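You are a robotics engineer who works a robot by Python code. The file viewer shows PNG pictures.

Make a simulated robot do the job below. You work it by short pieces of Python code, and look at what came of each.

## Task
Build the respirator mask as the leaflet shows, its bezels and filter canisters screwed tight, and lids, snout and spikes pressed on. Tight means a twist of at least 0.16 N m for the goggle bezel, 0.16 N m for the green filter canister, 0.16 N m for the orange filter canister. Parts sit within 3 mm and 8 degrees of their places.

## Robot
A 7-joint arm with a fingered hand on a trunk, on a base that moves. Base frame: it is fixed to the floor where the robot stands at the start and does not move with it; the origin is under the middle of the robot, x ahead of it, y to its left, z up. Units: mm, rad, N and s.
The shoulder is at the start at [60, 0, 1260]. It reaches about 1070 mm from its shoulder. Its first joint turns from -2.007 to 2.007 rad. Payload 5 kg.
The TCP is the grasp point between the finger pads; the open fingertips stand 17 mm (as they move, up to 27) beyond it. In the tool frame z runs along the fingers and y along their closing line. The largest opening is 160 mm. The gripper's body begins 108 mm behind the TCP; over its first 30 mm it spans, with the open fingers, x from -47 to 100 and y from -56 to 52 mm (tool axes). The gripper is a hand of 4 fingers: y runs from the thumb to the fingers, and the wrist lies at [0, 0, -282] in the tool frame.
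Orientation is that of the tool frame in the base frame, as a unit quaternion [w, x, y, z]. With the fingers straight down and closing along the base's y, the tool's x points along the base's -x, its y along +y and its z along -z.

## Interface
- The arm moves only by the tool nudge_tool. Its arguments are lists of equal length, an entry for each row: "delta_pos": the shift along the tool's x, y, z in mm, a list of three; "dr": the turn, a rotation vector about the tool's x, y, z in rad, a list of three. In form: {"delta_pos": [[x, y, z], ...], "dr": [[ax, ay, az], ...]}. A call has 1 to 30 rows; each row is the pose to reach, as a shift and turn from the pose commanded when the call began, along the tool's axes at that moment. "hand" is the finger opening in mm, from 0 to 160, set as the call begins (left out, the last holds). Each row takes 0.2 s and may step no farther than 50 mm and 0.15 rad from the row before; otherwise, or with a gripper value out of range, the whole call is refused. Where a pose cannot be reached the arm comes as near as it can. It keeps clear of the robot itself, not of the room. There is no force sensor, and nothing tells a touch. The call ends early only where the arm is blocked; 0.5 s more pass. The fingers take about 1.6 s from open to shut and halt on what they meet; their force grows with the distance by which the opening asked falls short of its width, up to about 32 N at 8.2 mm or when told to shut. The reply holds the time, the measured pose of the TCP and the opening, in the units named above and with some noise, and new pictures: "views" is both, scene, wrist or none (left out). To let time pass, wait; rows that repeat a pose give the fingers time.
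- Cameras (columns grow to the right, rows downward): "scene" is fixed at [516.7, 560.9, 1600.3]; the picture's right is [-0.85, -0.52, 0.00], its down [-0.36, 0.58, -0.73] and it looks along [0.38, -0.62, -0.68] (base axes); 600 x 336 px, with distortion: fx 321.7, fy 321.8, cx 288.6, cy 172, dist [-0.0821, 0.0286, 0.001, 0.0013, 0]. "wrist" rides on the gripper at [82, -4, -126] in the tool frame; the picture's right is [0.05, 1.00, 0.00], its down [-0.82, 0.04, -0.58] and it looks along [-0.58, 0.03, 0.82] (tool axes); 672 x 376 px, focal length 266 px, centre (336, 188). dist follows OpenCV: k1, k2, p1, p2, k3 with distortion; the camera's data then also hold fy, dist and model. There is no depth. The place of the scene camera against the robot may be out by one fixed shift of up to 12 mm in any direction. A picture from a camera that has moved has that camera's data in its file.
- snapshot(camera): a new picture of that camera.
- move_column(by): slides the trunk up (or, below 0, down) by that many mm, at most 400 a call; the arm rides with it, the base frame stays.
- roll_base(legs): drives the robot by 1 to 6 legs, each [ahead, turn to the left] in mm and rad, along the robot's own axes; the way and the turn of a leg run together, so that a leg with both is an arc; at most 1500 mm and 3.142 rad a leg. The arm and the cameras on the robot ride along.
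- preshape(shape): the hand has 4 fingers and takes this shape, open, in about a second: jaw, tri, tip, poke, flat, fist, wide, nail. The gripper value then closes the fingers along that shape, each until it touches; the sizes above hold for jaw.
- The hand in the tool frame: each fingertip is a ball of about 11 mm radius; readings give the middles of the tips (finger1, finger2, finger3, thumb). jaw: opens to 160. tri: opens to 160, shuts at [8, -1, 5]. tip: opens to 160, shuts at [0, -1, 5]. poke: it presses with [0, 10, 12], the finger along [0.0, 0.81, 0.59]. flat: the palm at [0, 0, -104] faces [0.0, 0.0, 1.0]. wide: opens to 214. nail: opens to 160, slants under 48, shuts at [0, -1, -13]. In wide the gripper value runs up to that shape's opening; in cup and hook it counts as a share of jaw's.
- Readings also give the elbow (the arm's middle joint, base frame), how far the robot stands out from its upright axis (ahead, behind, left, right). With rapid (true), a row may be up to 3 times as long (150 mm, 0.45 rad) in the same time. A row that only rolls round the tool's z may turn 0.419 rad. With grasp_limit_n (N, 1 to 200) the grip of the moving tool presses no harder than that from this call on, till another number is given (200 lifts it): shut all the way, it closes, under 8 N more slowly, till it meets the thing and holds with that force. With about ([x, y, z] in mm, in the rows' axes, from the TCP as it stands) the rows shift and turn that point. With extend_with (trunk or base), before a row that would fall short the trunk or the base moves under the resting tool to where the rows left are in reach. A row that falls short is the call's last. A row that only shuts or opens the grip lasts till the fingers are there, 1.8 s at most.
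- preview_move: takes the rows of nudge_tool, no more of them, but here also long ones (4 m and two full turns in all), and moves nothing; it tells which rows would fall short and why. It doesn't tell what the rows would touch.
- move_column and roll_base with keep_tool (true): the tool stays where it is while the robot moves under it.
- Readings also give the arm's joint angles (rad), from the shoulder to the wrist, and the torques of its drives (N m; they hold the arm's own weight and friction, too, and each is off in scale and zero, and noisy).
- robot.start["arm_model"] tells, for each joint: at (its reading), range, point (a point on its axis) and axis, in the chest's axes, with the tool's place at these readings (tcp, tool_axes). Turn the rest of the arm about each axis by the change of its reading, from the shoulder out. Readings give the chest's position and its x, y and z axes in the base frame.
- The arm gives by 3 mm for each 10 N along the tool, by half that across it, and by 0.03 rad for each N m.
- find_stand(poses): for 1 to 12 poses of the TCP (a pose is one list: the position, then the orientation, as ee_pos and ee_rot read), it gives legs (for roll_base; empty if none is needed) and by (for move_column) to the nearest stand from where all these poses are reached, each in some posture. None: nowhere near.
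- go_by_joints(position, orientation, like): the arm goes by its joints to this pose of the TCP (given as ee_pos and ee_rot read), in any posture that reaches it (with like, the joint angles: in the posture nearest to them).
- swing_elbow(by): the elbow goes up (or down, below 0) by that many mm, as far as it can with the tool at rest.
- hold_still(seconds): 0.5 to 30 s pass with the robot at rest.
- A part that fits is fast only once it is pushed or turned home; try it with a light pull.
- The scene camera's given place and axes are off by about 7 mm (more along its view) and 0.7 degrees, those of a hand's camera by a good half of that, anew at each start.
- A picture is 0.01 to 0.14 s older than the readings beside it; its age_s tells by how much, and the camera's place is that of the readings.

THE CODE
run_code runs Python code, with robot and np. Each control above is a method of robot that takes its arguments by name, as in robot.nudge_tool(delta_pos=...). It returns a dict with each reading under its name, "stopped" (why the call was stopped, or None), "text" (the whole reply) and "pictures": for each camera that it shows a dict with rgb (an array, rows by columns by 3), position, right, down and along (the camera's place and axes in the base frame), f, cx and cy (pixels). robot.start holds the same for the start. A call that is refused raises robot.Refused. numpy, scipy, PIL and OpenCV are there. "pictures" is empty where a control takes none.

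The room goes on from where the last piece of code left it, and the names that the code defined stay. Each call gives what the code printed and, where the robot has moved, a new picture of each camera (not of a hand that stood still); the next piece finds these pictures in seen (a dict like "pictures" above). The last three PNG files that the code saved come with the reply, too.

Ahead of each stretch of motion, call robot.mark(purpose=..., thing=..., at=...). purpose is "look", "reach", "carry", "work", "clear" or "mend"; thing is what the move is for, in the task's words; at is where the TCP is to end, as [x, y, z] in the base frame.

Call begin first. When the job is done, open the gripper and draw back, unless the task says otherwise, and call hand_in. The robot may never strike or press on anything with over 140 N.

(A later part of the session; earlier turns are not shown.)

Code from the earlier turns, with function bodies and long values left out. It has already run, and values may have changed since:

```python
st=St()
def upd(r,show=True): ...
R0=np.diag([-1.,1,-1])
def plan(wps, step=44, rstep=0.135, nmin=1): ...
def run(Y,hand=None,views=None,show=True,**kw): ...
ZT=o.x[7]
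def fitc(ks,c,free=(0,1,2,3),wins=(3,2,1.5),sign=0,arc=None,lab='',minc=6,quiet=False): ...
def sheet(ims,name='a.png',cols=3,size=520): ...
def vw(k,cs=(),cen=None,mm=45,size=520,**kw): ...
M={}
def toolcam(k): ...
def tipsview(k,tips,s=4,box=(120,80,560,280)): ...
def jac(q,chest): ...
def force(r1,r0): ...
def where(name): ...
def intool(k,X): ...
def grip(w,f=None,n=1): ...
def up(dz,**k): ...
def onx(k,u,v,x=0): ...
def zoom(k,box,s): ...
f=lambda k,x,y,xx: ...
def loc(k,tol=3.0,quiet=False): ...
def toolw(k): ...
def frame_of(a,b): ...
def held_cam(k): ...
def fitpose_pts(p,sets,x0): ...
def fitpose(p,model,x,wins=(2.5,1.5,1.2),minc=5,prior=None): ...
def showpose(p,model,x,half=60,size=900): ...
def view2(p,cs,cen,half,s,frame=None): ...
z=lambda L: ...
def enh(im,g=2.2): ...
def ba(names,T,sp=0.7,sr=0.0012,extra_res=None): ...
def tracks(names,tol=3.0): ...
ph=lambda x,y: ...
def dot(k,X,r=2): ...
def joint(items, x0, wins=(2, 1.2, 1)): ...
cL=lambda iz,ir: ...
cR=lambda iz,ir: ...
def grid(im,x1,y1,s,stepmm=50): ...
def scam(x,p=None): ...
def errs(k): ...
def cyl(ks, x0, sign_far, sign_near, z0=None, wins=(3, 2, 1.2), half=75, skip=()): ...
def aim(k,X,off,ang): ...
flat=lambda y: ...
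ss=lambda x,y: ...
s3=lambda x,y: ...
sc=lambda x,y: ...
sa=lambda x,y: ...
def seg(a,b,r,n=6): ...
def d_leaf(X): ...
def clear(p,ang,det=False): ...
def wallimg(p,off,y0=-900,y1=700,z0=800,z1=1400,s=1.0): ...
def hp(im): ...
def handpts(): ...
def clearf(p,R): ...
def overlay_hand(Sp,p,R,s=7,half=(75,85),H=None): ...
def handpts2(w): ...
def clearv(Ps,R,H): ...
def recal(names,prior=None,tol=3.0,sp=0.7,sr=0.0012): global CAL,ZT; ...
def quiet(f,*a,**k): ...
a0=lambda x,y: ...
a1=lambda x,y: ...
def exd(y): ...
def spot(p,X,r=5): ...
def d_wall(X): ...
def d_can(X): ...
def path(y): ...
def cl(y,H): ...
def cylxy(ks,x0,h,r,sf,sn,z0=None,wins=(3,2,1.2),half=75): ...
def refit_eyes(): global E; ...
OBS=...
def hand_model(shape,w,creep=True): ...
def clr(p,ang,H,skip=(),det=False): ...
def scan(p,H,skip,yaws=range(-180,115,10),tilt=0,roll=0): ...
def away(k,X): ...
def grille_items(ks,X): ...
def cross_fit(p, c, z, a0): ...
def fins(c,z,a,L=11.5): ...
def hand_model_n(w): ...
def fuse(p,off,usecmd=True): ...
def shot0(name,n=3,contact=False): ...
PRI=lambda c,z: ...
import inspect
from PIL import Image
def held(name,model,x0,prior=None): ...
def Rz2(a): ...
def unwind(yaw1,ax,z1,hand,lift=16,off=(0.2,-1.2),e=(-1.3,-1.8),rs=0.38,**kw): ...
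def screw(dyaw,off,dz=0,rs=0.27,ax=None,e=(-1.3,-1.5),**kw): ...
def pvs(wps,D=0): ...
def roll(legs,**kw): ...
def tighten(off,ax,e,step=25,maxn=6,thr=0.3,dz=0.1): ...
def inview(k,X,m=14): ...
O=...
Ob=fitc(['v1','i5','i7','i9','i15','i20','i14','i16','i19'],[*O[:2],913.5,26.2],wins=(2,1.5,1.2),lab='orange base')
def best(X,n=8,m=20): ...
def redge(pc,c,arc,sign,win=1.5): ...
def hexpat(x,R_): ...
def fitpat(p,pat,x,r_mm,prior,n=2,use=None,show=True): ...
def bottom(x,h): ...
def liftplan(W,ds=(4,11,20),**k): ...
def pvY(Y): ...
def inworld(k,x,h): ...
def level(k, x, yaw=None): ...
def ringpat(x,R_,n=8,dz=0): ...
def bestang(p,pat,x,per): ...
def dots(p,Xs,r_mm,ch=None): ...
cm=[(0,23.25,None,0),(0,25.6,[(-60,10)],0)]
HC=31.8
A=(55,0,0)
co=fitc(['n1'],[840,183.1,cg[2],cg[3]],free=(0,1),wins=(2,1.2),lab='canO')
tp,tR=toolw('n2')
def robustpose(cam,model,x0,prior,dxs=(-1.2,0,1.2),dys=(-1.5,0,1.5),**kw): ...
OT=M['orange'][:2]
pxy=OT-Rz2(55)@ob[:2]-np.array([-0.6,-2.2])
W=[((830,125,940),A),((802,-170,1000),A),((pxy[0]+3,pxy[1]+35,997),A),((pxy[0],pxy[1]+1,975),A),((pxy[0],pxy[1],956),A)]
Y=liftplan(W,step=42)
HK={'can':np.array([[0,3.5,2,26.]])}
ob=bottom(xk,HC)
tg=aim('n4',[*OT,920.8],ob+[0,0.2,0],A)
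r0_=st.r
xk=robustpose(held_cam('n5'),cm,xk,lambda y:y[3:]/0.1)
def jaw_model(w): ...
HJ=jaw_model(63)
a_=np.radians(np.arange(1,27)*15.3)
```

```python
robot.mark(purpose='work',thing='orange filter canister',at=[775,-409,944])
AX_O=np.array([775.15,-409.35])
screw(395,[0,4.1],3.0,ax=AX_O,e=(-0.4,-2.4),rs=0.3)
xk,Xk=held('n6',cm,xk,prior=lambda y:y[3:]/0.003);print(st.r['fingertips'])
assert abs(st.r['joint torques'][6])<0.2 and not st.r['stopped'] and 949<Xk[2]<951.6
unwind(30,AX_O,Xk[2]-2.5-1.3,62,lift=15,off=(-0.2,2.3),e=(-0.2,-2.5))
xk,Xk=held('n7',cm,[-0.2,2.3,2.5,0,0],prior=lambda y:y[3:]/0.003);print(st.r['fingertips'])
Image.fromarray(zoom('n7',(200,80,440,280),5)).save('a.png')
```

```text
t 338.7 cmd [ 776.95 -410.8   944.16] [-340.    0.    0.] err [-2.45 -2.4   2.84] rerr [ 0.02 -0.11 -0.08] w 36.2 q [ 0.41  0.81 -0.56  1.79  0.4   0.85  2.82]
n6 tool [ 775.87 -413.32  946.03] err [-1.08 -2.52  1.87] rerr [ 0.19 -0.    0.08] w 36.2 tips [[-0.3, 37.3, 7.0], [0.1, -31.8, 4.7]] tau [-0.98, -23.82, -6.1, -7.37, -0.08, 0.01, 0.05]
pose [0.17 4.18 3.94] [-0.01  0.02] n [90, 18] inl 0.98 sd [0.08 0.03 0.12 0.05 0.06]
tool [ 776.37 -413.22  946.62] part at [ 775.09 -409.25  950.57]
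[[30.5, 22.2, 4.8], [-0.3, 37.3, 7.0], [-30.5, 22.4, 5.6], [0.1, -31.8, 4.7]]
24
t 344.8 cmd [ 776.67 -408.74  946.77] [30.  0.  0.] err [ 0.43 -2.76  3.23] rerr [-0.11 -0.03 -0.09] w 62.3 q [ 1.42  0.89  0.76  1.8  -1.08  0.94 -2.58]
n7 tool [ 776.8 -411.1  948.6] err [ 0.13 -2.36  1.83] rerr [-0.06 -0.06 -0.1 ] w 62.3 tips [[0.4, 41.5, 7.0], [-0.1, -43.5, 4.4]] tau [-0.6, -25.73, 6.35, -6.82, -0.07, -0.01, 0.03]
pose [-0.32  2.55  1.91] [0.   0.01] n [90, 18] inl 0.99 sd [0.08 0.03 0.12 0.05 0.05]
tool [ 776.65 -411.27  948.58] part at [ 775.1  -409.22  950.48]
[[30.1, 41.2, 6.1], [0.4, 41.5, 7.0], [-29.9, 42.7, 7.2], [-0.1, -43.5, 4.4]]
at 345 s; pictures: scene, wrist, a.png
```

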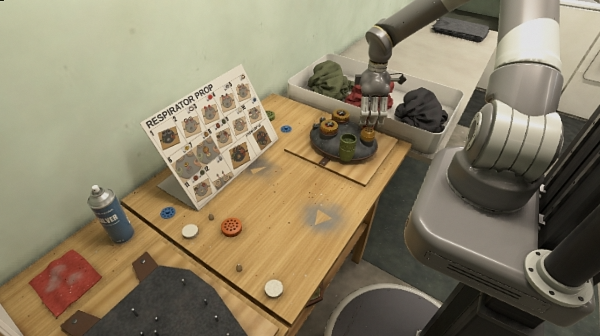

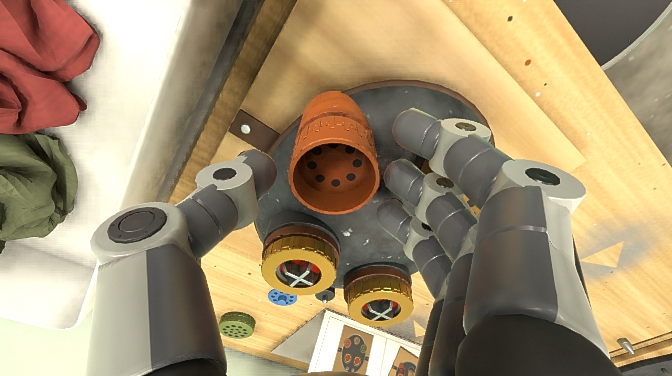

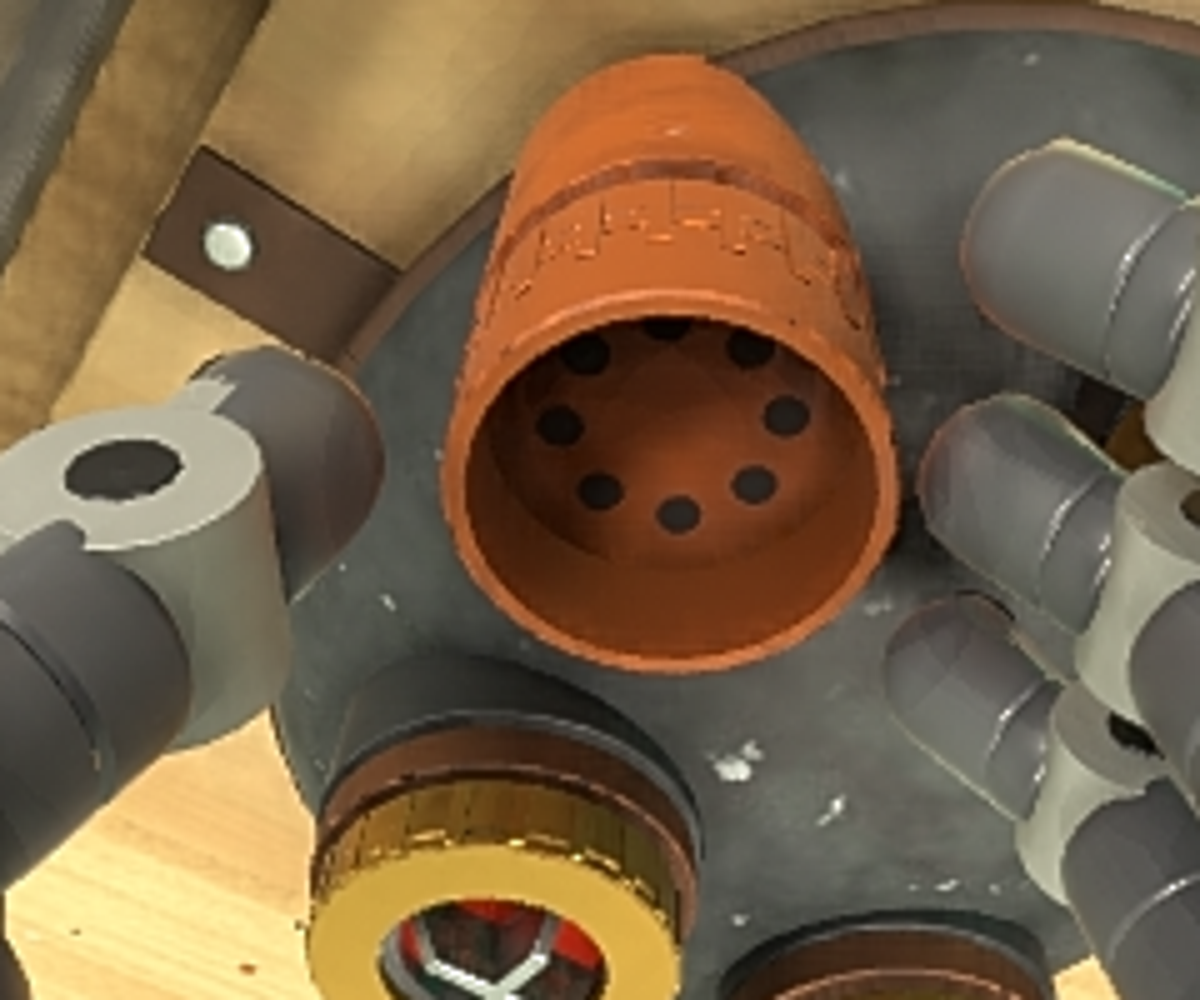

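```python
grip(12,12,n=3)
screw(370,[0,4.1],2.3,ax=AX_O,e=(-0.6,-2.4),rs=0.3)
where('n8');loc('n8',quiet=True);xk=robustpose(held_cam('n8'),cm,[0,4.3,2,0,0],lambda y:y[3:]/0.003);Xk=inworld('n8',xk,HC)[0];print(st.r['fingertips'])
assert abs(st.r['joint torques'][6])<0.2 and not st.r['stopped'] and 947<Xk[2]<949.5
unwind(30,AX_O,Xk[2]-2.5-1.5,62,lift=16,off=(-0.2,2.3),e=(-0.1,-2.5))
xk,Xk=held('n9',cm,[-0.2,2.3,2.5,0,0],prior=lambda y:y[3:]/0.003);print(st.r['fingertips'])
assert np.hypot(xk[0],xk[1]-2.3)<1.8
grip(12,16,n=3)
screw(290,[0,4.1],1.5,ax=AX_O,e=(-0.6,-2.4),rs=0.3);print(st.r['joint torques'])
screw(50,[0,4.2],0.1,ax=AX_O,e=(-0.8,-2.4),rs=0.2);print(st.r['joint torques'])
where('n10');loc('n10',quiet=True);xk=robustpose(held_cam('n10'),cm,[0,4.5,2.5,0,0],lambda y:y[3:]/0.003);Xk=inworld('n10',xk,HC)[0];print(st.r['fingertips'])
Image.fromarray(zoom('n10',(200,80,440,280),5)).save('a.png')
```

```text
grip t 346.2 w 37.6 tips [[-0.4, 36.7, 6.8], [0.6, -32.8, 4.8]]
t 351.2 cmd [ 777.15 -410.8   944.47] [-340.    0.    0.] err [-1.35 -1.4   2.03] rerr [-0.11 -0.02 -0.55] w 36.4 q [ 0.38  0.83 -0.62  1.79  0.46  0.87  2.78]
n8 tool [ 777.06 -413.1   946.14] err [-0.09 -2.3   1.67] rerr [-0.05 -0.08 -0.51] w 36.4 tips [[-0.2, 37.0, 6.8], [0.1, -31.2, 4.6]] tau [-1.24, -26.04, -5.92, -8.03, 0.3, 0.23, -0.01]
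pose [-0.19  4.65  1.98] [-0.    0.02] n [87, 18] inl 0.94 sd [0.09 0.03 0.12 0.05 0.06]
top [ 775.1  -409.24  948.48] bottom [ 775.15 -409.22  916.68] lean deg [-0.07 -0.02]
[[30.1, 21.1, 3.5], [-0.2, 37.0, 6.8], [-29.8, 20.7, 5.1], [0.1, -31.2, 4.6]]
24
t 357.3 cmd [ 776.57 -408.74  944.48] [30.  0.  0.] err [ 0.13 -2.56  1.52] rerr [-0.03  0.11  0.02] w 62.5 q [ 1.4   0.88  0.73  1.8  -1.05  0.93 -2.59]
n9 tool [ 776.68 -411.28  945.58] err [ 0.11 -2.54  1.1 ] rerr [-0.01  0.08 -0.03] w 62.5 tips [[0.2, 42.2, 6.7], [0.1, -43.9, 3.6]] tau [0.03, -25.41, 6.54, -7.18, 0.03, 0.11, -0.02]
pose [-0.21  1.98  2.74] [-0.01  0.  ] n [90, 18] inl 1.0 sd [0.08 0.03 0.11 0.05 0.05]
tool [ 776.58 -411.16  945.72] part at [ 775.41 -409.54  948.46]
[[29.9, 41.3, 6.2], [0.2, 42.2, 6.7], [-29.3, 40.2, 6.3], [0.1, -43.9, 3.6]]
grip t 358.8 w 38.4 tips [[0.3, 37.7, 6.8], [0.3, -32.3, 3.7]]
t 362.8 cmd [ 779.79 -406.24  942.98] [-260.    0.    0.] err [-0.19 -2.56  2.02] rerr [-0.19  0.31 -0.18] w 36.3 q [ 0.59  0.75 -0.32  1.8   0.15  0.75  1.67]
[-1.54, -26.09, -3.09, -8.24, 0.14, 0.32, 0.06]
t 364.2 cmd [ 779.17 -409.65  942.88] [-310.    0.    0.] err [-1.97 -3.05  1.32] rerr [0.16 0.2  0.82] w 36.6 q [ 0.43  0.81 -0.53  1.78  0.38  0.83  2.32]
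[-1.52, -27.47, -5.35, -7.84, 0.55, 0.84, 0.56]
n10 tool [ 778.42 -412.4   943.9 ] err [-0.75 -2.75  1.02] rerr [0.07 0.22 0.71] w 36.6 tips [[0.2, 37.5, 7.5], [-0.3, -30.6, 4.3]] tau [-1.52, -27.47, -5.35, -7.84, 0.55, 0.84, 0.56]
pose [0.1  4.71 2.75] [-0.    0.01] n [90, 18] inl 1.0 sd [0.08 0.03 0.12 0.05 0.05]
top [ 775.12 -409.17  946.63] bottom [ 775.03 -409.16  914.83] lean deg [ 0.17 -0.02]
[[30.1, 19.0, 3.9], [0.2, 37.5, 7.5], [-30.2, 21.2, 4.5], [-0.3, -30.6, 4.3]]
at 364 s; pictures: scene, wrist, a.png
```

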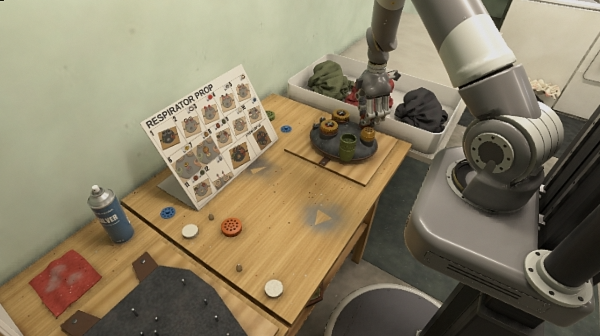

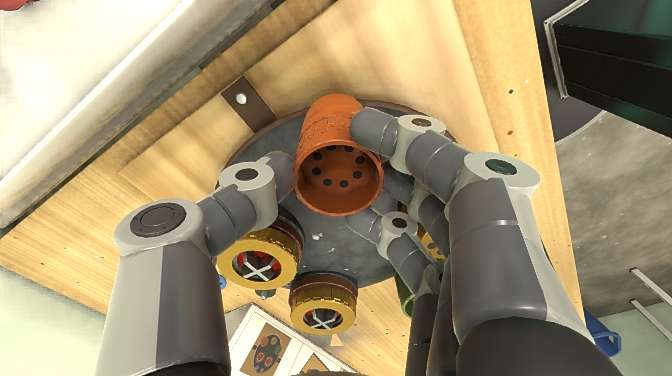

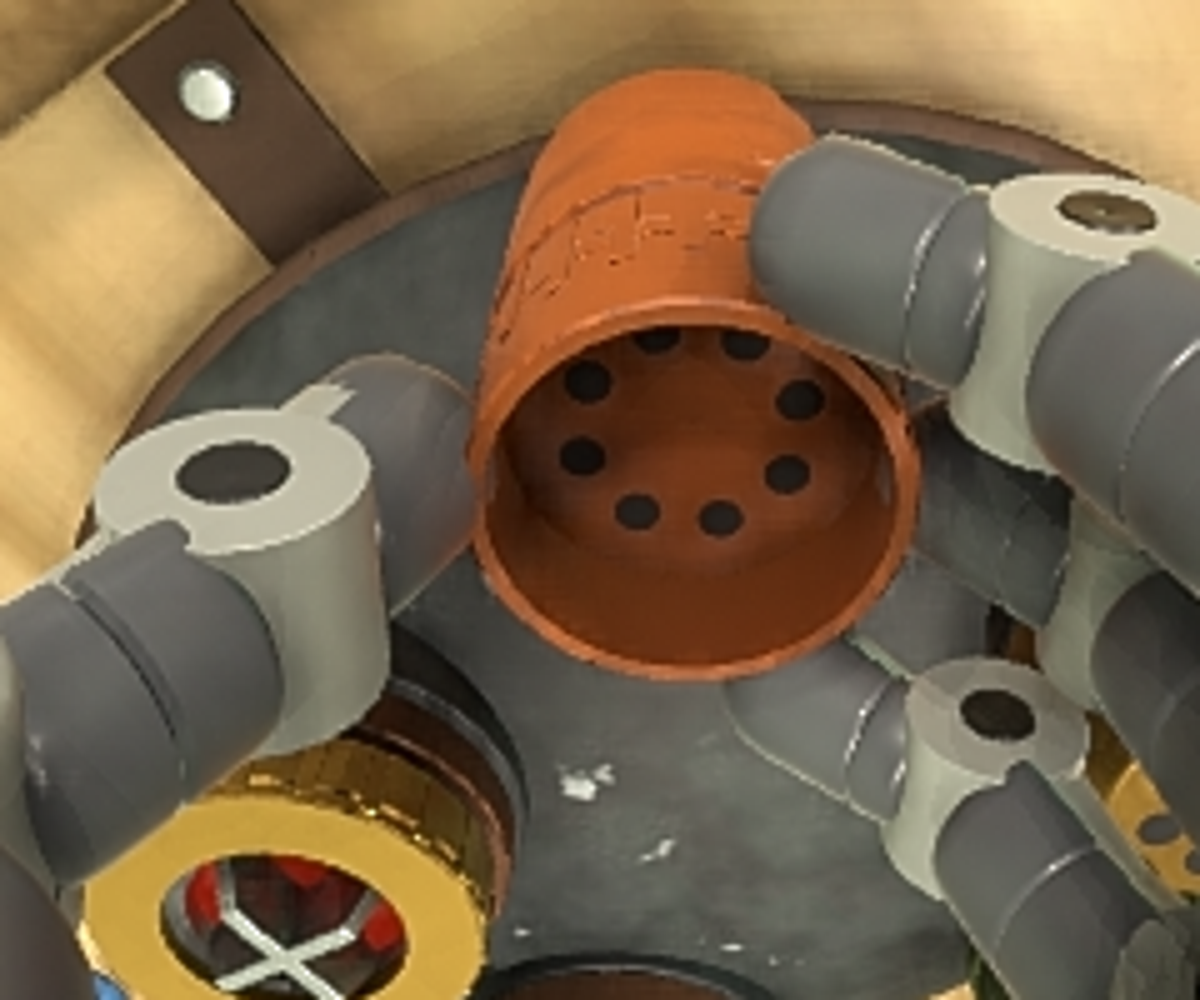

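```python
robot.mark(purpose='clear',thing='orange filter canister',at=[778,-409,982])
p0=st.cp.copy();y0=st.ang[0];sh_=np.r_[Rz2(y0)@np.array([0,2.5]),0]
run(np.array([np.r_[p0+sh_+[0,0,d],y0+a,0,0] for d,a in ((0,-8),(2,-15),(10,-18),(25,-14),(40,-6))]),hand=61,grasp_limit_n=200)
where('n11');loc('n11',quiet=True)
kv=['l1','l2','l3','k1','k4','n1','m2','n2'];
sheet([vw(k,[[739,259.6,ZT,22.5],[739,259.6,851,22.5]],cen=[739,259.6,846],mm=34) for k in kv],'a.png',4,400)
kv=best([1035,240.6,846],8);print(kv)
sheet([vw(k,[[1035,240.6,ZT,22.5],[1035,240.6,851,22.5]],cen=[1035,240.6,846],mm=34) for k in kv],'b.png',4,400)
kv=['i9','i17','j4','j8','i11','m4','m6','i13']
sheet([vw(k,[[1059,-319.4,843,22],[1059,-319.4,853,6.5]],cen=[1059,-319.4,846],mm=30) for k in kv],'c.png',4,400)
```

```text
t 365.7 cmd [ 777.25 -408.04  982.88] [-316.    0.    0.] err [-0.25 -1.36  3.02] rerr [-0.13 -0.3  -0.06] w 61.0 q [ 0.39  0.74 -0.59  1.8   0.34  0.9   2.42]
n11 tool [ 776.77 -409.96  984.33] err [-0.48 -1.92  1.45] rerr [-0.24 -0.12 -0.09] w 61.0 tips [[0.1, 42.1, 7.1], [-0.5, -43.4, 3.8]] tau [-0.28, -24.68, -6.06, -8.65, -0.12, 0.12, 0.05]
['c2', 'c4', 'c1', 'n2', 'g1', 'n1', 'v4', 'm2']
at 366 s; pictures: scene, wrist, a.png, b.png, c.png
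```

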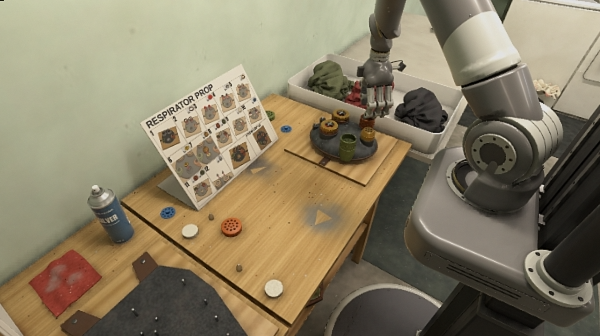

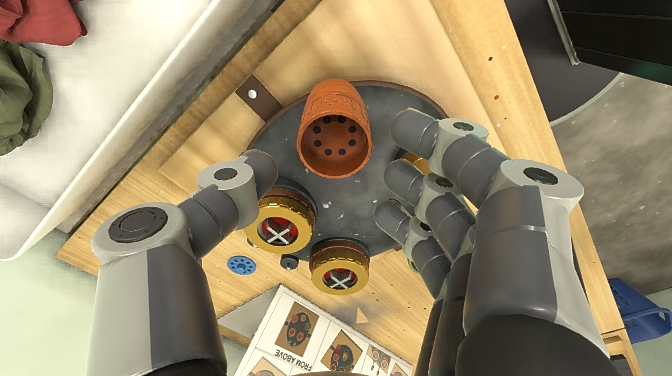

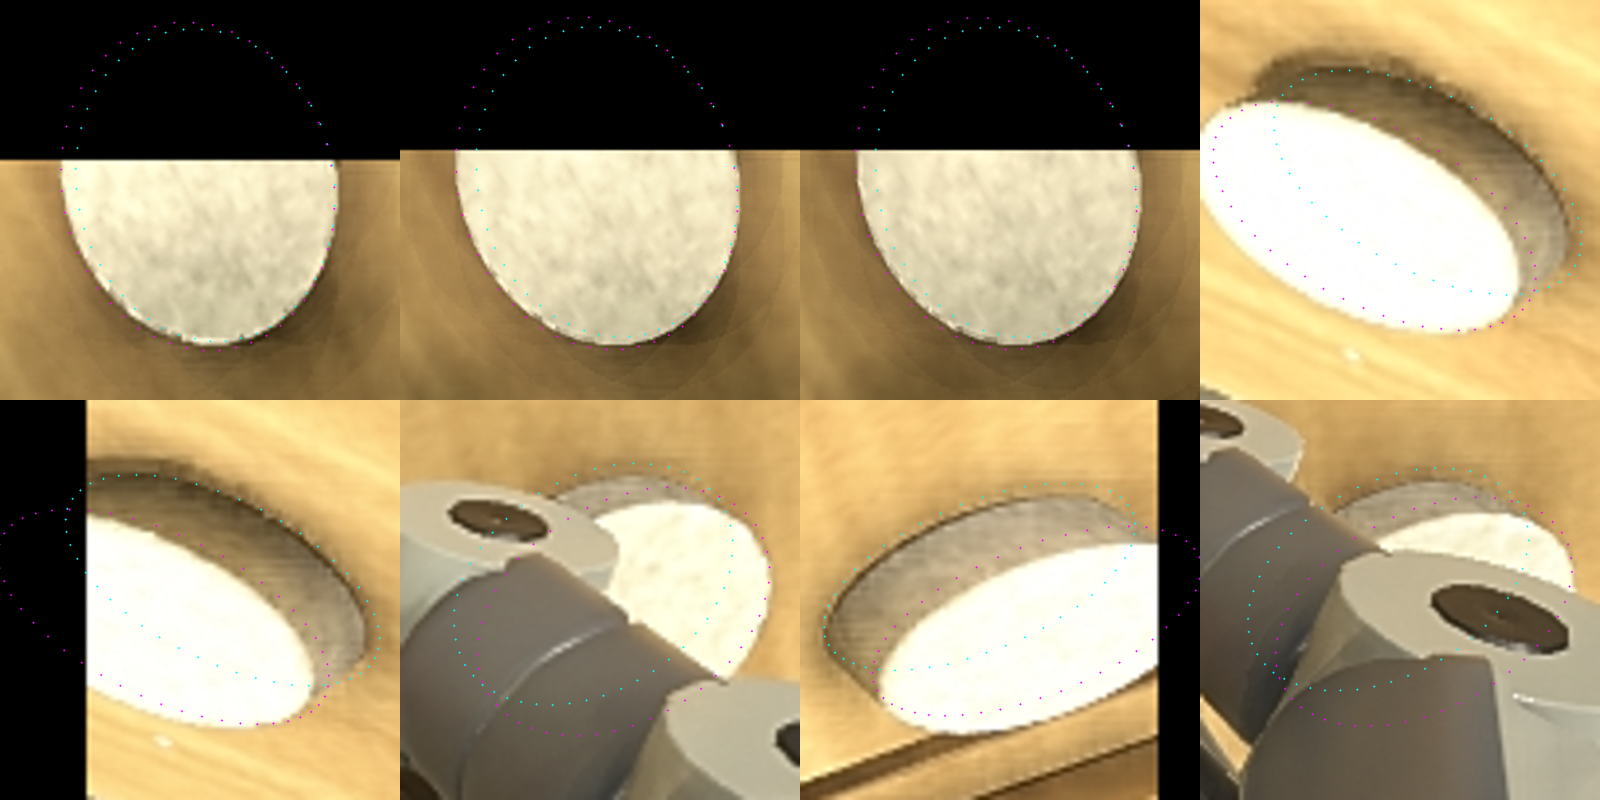

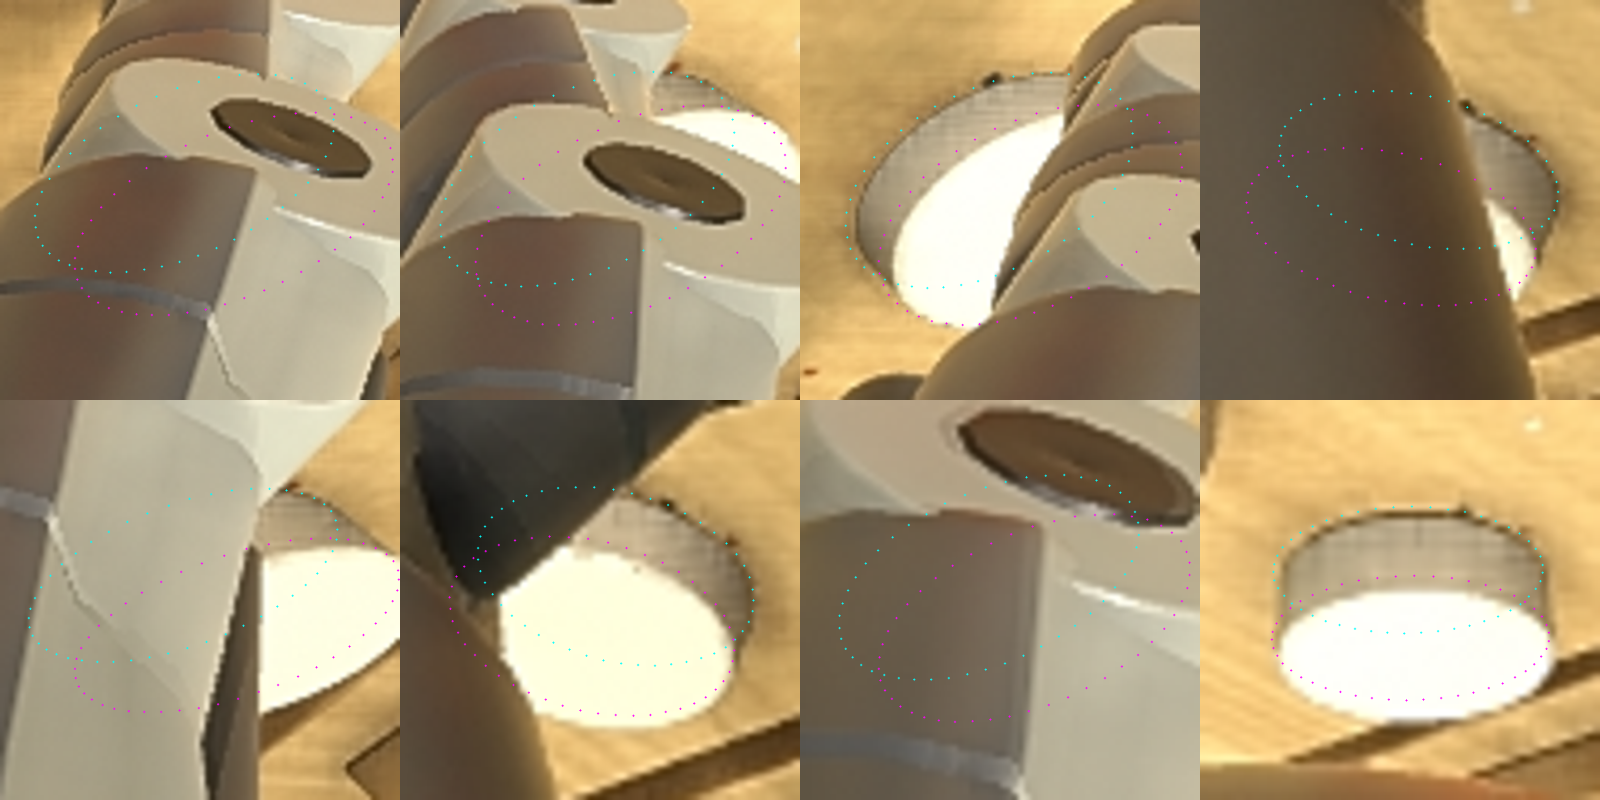

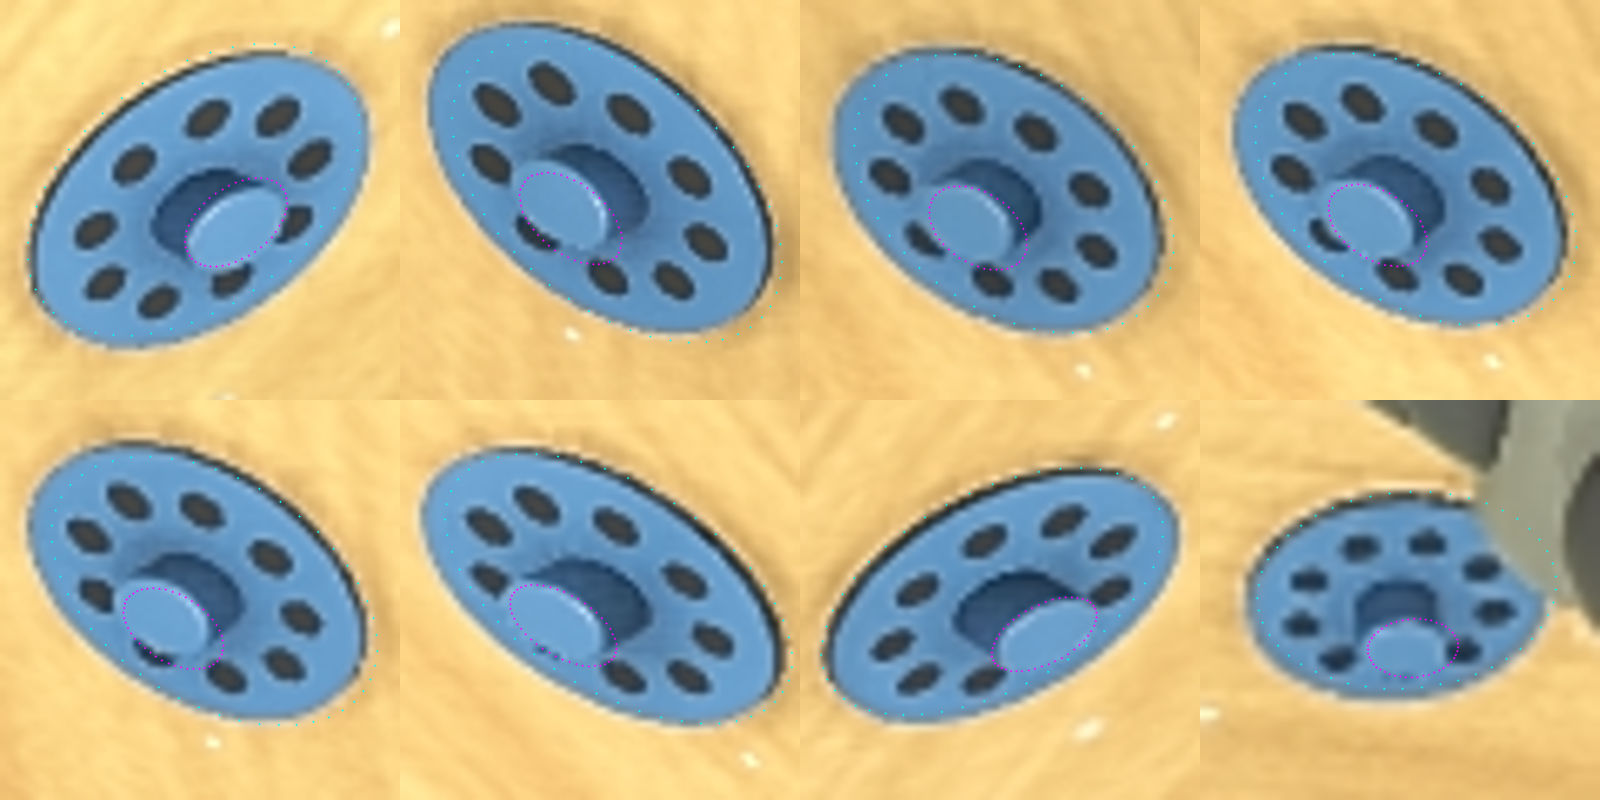

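```python
WB=(0,0,-1)
pB=fitc(['l1','l2','k1','k4','m2','m1'],[738.5,260.5,852.5,22.3],sign=WB,minc=25,wins=(3,2,1.2),lab='padB')
pA=fitc(['c1','n1','m2','m1','g1'],[1035.5,241,pB[2],pB[3]],free=(0,1),sign=WB,minc=35,wins=(3,2,1.2),lab='padA')
bR=fitc(['i9','i17','j4','j8','i11','m4','m6'],[1060,-320.8,843,22],sign=(1,0,-1),wins=(3,2,1.2),lab='blueR disc')
bRk=fitc(['i9','i17','j4','j8','i11','m4','m6'],[*bR[:2],852,6.7],free=(2,3),sign=-1,wins=(2,1.2),lab='blueR knob')
print(best([1142,224.6,846],8),best([1168,-354.4,850],10),best([1016,172.6,850],10),best([846,260.6,850],10))
sheet([vw(k,[pB,[*pB[:2],ZT,pB[3]]],mm=34) for k in ['l2','k1']]+[vw(k,[pA,[*pA[:2],ZT,pB[3]]],mm=34) for k in ['m2','n1']]+[vw(k,[bR,bRk],mm=30) for k in ['i9','j4','m6','i17']],'a.png',4,400)
ks=best([1016,172.6,850],8);ks2=best([846,260.6,850],8)
sheet([vw(k,[[1016,172.6,ZT,8]],cen=[1016,172.6,852],mm=24) for k in ks]+[vw(k,[[846,260.6,ZT,8]],cen=[846,260.6,852],mm=24) for k in ks2],'b.png',4,360)
```

```text
padB [740.11 260.31 853.4   22.33] n [39, 41, 72, 43, 49, 50] inl 0.79 med 0.21
padA [1034.11  240.97  853.4    22.33] n [35, 45, 70, 70, 23] inl 0.79 med 0.18
blueR disc [1061.22 -320.43  843.02   22.6 ] n [72, 72, 72, 72, 72, 72, 72] inl 0.98 med 0.19
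blueR knob [1061.22 -320.43  851.72    6.25] n [72, 72, 65, 68, 72, 69, 71] inl 0.94 med 0.15
['c2', 'c4', 'c1', 'n18', 'g2', 'g5', 'g9', 'g8'] ['i9', 'j4', 'j11', 'j6', 'j12', 'i19', 'i14', 'j9', 'j7', 'i20'] ['c2', 'c4', 'c1', 'n18', 'g10', 'n64', 'g4', 'g1', 'g7', 'n2'] ['n2', 'k4', 'n1', 'k1', 'm2', 'm1', 'i2', 'i3', 'i1', 'm11']
at 366 s; pictures: a.png, b.png
```

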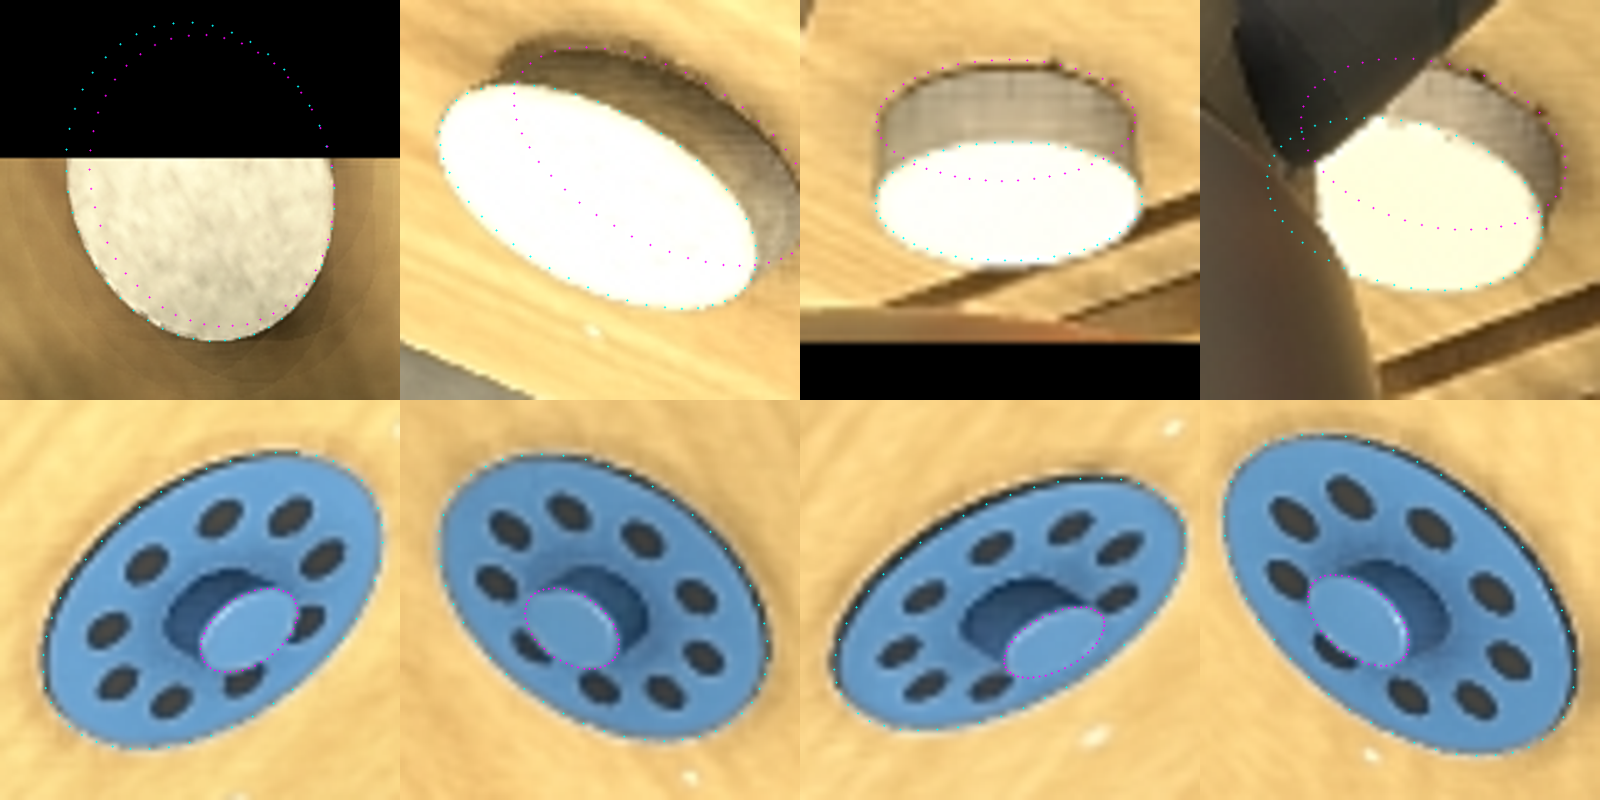

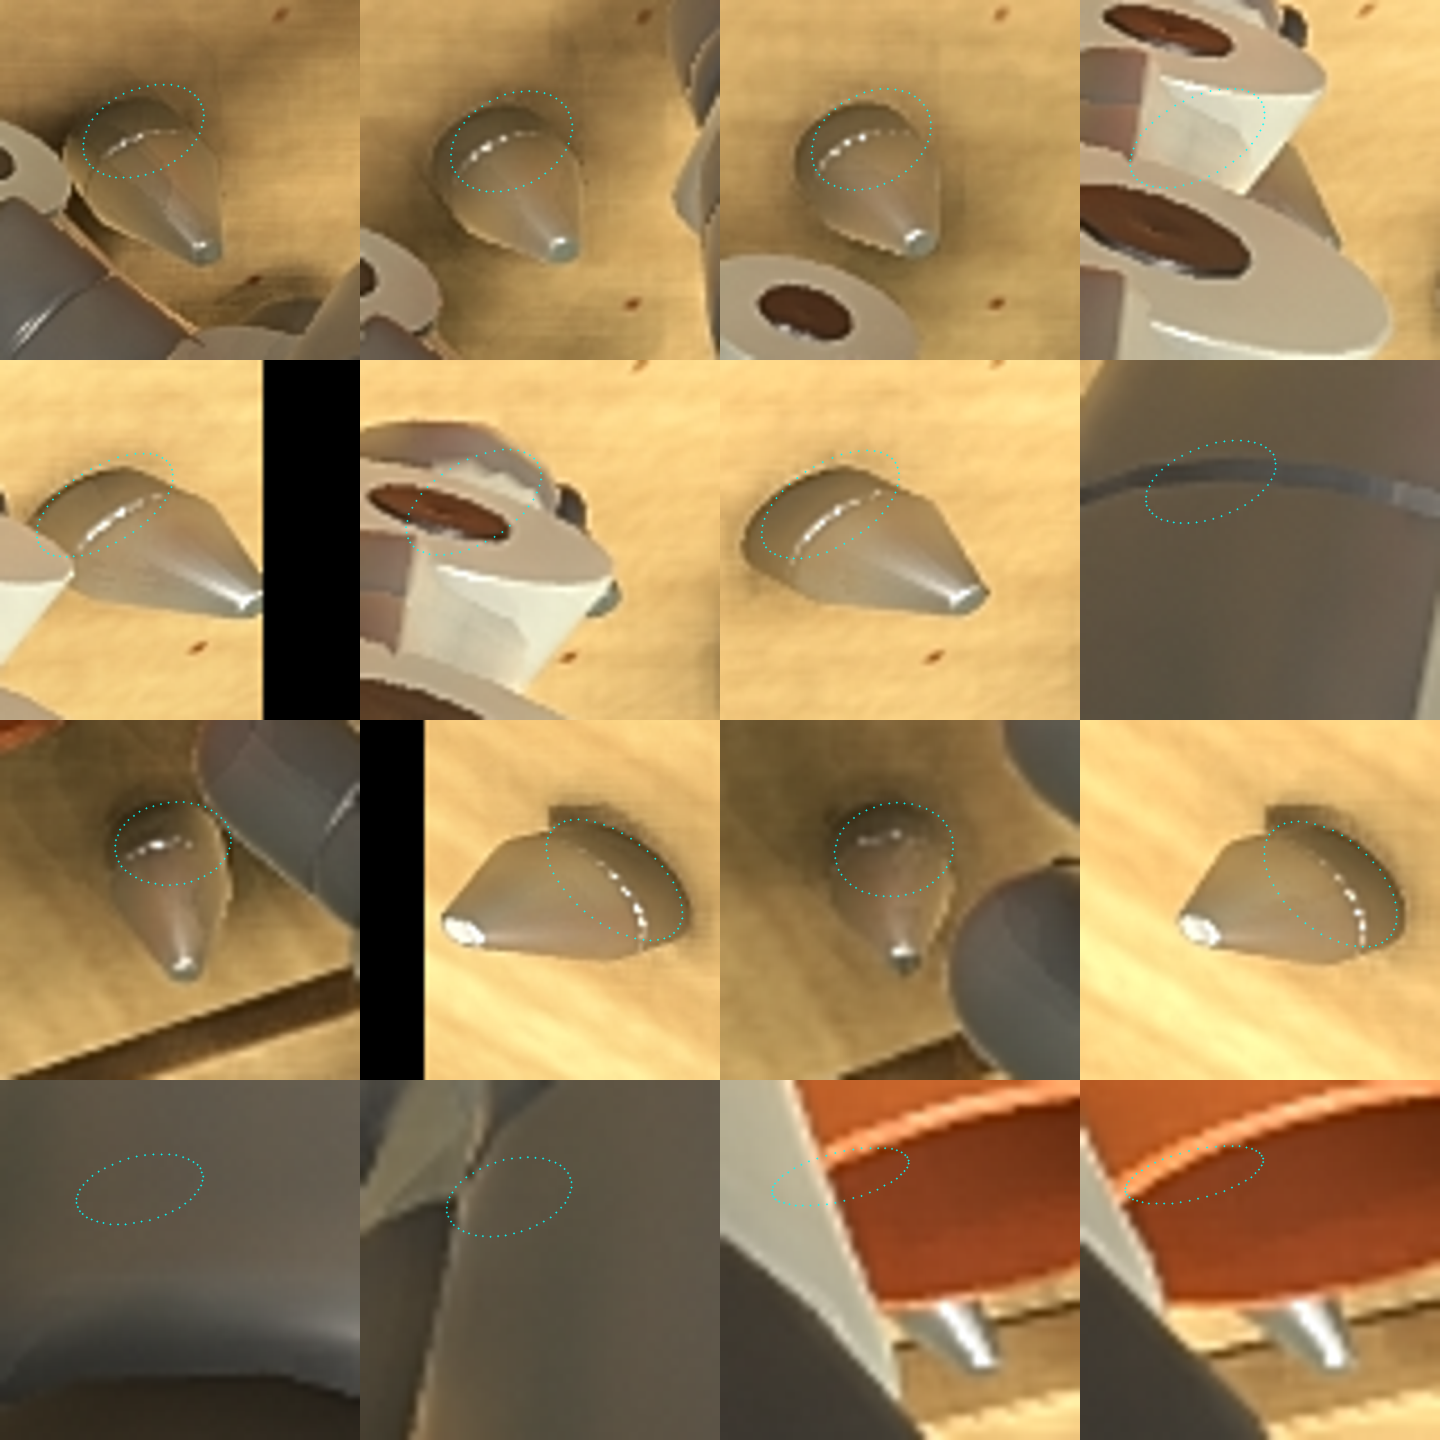

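```python
OBS.update(padA=(1034.1,241,22.4,853.4),padB=(740.1,260.3,22.4,853.4),blueR=(1061.2,-320.4,22.5,843),blueR_k=(1061.2,-320.4,6.5,852),spikeA=(1016.5,174,8.3,866),spikeB=(846,261,8.3,866),blueL=(1142,224.6,22.5,843),blueL_k=(1142,224.6,6.5,852),lidG=(1168,-354.4,29,857))
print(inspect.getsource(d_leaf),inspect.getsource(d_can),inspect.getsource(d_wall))
H48=hand_model_n(48);H24=hand_model_n(24)
def ys(p,H,skip,rng=range(-360,0,15),tilt=0,roll=0): print([(y,)+clr(p,(y,tilt,roll),H,skip=skip) for y in rng])
print('padB');ys((740.1,260.3,848),H48,('padB',))
print('padA');ys((1034.1,241,848),H48,('padA',))
print('green');ys((784.85,-259.8,945),H48,('canG','studG'))
print('orange');ys((775.15,-409.3,945),H48,('canO','studO'))
print('blueL');ys((1142,224.6,845),H24,('blueL','padA','padB'))
print('blueR');ys((1061.2,-320.4,845),H24,('blueR',))
```

```text
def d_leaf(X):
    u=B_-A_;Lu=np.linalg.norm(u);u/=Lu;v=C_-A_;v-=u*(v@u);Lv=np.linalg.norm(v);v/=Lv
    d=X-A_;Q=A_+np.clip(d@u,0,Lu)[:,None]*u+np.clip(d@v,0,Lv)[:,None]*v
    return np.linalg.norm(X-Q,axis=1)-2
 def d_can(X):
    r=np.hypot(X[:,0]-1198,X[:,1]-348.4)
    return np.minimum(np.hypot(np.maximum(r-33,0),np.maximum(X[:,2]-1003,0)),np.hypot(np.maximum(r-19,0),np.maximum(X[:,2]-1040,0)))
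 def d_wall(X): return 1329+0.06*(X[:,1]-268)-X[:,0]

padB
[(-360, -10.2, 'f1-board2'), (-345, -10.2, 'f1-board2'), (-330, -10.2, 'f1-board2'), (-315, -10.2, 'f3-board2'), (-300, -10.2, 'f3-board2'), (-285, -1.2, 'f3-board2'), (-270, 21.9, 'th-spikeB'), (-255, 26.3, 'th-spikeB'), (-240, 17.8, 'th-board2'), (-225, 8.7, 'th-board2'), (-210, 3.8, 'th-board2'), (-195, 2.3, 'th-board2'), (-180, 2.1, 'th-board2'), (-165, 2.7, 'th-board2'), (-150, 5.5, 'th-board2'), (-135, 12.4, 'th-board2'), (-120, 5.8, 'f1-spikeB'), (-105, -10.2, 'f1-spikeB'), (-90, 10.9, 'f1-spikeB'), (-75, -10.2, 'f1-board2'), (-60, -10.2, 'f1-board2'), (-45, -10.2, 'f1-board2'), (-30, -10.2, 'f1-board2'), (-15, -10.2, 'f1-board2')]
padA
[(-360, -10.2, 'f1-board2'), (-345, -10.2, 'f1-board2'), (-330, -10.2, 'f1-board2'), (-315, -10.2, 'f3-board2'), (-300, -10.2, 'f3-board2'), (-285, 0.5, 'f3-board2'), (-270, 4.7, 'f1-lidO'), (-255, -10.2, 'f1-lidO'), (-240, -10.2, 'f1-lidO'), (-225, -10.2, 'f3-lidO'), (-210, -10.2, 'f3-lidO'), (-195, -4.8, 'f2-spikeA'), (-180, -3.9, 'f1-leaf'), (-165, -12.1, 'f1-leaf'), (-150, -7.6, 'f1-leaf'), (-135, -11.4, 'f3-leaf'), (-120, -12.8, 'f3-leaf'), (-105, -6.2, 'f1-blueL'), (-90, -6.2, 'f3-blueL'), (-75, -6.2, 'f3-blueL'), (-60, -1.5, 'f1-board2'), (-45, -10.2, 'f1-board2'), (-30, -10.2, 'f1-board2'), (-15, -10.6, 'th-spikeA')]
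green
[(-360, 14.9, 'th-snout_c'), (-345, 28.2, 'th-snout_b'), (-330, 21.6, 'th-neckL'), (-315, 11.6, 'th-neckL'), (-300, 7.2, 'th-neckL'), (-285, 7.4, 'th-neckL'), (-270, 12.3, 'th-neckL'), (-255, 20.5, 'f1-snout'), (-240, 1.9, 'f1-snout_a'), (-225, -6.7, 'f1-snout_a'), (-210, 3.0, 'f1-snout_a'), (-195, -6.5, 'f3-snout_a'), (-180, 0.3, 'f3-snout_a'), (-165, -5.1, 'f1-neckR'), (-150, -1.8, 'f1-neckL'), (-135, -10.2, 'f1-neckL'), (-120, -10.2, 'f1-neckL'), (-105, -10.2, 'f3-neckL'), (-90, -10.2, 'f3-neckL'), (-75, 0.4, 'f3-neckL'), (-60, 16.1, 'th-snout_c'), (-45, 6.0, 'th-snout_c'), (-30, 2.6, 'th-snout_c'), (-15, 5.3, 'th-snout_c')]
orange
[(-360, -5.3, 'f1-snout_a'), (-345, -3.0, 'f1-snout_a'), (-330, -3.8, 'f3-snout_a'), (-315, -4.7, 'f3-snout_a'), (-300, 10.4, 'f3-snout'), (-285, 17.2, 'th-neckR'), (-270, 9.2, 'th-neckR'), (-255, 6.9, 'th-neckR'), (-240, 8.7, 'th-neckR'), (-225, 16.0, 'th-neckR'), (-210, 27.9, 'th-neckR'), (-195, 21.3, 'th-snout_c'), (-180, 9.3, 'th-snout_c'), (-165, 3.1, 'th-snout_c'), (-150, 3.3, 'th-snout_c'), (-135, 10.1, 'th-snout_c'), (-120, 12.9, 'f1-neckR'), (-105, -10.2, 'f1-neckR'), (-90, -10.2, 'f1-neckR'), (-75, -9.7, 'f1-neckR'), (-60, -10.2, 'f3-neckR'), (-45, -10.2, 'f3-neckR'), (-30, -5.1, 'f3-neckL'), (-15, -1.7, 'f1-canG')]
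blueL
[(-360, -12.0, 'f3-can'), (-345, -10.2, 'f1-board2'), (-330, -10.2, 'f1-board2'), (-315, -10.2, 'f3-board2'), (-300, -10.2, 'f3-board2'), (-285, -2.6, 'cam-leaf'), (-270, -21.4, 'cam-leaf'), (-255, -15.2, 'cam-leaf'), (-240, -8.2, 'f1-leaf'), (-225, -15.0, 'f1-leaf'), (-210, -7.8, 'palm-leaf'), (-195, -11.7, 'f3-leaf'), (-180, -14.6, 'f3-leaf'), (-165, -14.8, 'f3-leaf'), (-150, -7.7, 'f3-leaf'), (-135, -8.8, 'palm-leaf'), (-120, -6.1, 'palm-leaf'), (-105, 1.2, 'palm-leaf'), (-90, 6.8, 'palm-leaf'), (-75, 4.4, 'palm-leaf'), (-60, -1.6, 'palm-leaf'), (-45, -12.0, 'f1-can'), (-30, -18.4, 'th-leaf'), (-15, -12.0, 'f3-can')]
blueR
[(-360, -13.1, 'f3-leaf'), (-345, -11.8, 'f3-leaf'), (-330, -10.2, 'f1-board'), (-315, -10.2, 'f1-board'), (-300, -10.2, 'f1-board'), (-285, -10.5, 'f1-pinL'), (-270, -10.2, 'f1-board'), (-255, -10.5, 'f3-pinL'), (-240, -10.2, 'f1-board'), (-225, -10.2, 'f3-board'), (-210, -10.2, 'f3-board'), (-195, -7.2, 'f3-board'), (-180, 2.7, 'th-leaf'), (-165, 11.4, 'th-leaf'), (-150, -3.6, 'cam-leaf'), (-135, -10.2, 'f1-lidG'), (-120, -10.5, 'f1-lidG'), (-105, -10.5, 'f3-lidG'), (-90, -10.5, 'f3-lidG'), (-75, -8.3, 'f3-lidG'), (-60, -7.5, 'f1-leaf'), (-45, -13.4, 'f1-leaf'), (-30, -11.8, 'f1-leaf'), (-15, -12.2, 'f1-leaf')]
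at 366 s; pictures: none, as the robot has not moved
```

```python
robot.mark(purpose='reach',thing='white filter pad',at=[740,260,848])
A=(-250,0,0)
W=[((770,-250,995),(-300,0,0)),((750,130,965),(-260,0,0)),((741,262,912),A)]
Y=plan(W);assert pvY(np.vstack([Y,np.r_[741,262,848,A]]))
run(Y,hand=100)
r=robot.preshape(shape='nail');upd(r)
where('o1');loc('o1')
p1=fitc(['o1'],pB,free=(0,1),sign=WB,minc=20,wins=(2,1.2),lab='padB')
pB2=fitc(['o1','l2','k1','m2'],pB,sign=WB,minc=20,wins=(1.5,1.2),lab='padB all')
sheet([vw('o1',[p1,[*p1[:2],ZT,p1[3]]],mm=34,size=700)],'a.png',1,700)
```

```text
18 every row is in reach
t 369.9 cmd [741. 262. 912.] [-250.    0.    0.] err [ 0.2 -2.4  1.1] rerr [-0.19  0.13 -0.21] w 98.2 q [-1.09  0.67 -0.46  2.21  0.61  0.49  2.7 ]
t 370.8 p [741.4 259.3 913.2] rot [0.002, 0.818, -0.575, 0.0] w 160.2 stop None q [-1.09  0.67 -0.46  2.21  0.61  0.49  2.7 ]
o1 tool [741.3  260.07 912.85] err [ 0.3  -1.93  0.85] rerr [-0.01  0.13 -0.05] w 160.2 tips [[0.4, 90.8, 6.9], [0.1, -90.2, 6.0]] tau [-0.51, -20.94, -4.23, -5.1, -0.1, 0.12, -0.01]
loc: few 0
padB [740.07 260.3  853.4   22.33] n [72] inl 0.97 med 0.12
padB all [740.07 260.27 853.36  22.28] n [72, 42, 72, 47] inl 0.85 med 0.15
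at 371 s; pictures: scene, wrist, a.png
```

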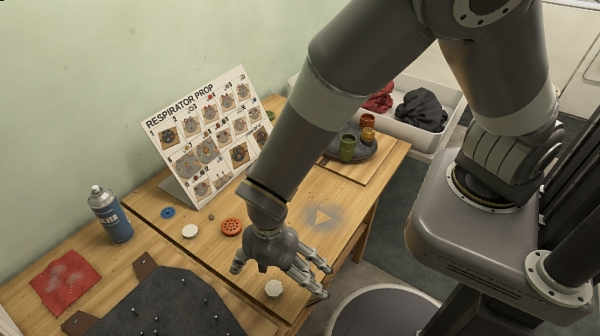

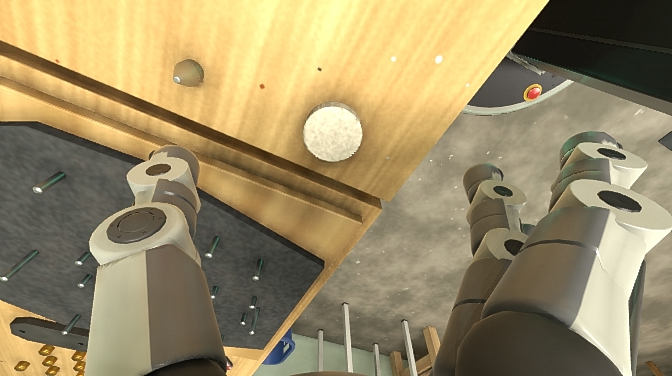

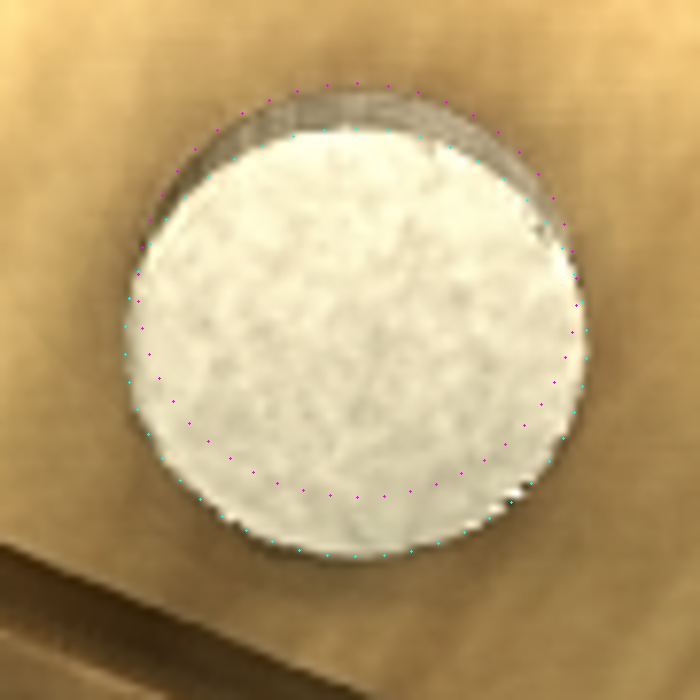

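```python
tg=aim('o1',[p1[0],p1[1],847.6],[-0.3,-0.8,0],A);print(tg)
run(np.array([np.r_[tg[:2],zz,A] for zz in (909,904,898,892,884,873,861,851,tg[2])]),hand=48,grasp_limit_n=200)
where('o2');print(st.r['fingertips'])
pm=[(0,22.3,[(-65,65),(115,245)],WB)]
xp=fitpose(held_cam('o2'),pm,[-0.3,-0.8,5.8,0,0],minc=15,prior=lambda y:y[3:]/0.003)
sheet([showpose(held_cam('o2'),pm,xp,half=70,size=900)],'a.png',1,900)
```

```text
[738.91 262.23 846.75]
t 373.1 cmd [738.91 262.23 846.75] [-250.    0.    0.] err [-0.31 -2.03  0.75] rerr [-0.04 -0.25 -0.21] w 53.7 q [-0.96  0.81 -0.3   2.17  0.79  0.32  2.61]
o2 tool [739.   260.32 846.6 ] err [ 0.09 -1.91 -0.15] rerr [-0.1  -0.27 -0.03] w 53.7 tips [[-0.8, 33.9, -10.9], [0.4, -38.8, -8.9]] tau [-0.6, -23.39, -3.65, -3.68, -0.04, -0.08, 0.03]
[[28.9, 124.8, -14.9], [-0.8, 33.9, -10.9], [-30.2, 121.5, -10.9], [0.4, -38.8, -8.9]]
pose [-0.53 -0.39  6.51] [ 0.02 -0.01] n [65] inl 0.96 sd [0.11 0.05 0.17 0.06 0.05]
at 373 s; pictures: scene, wrist, a.png
```

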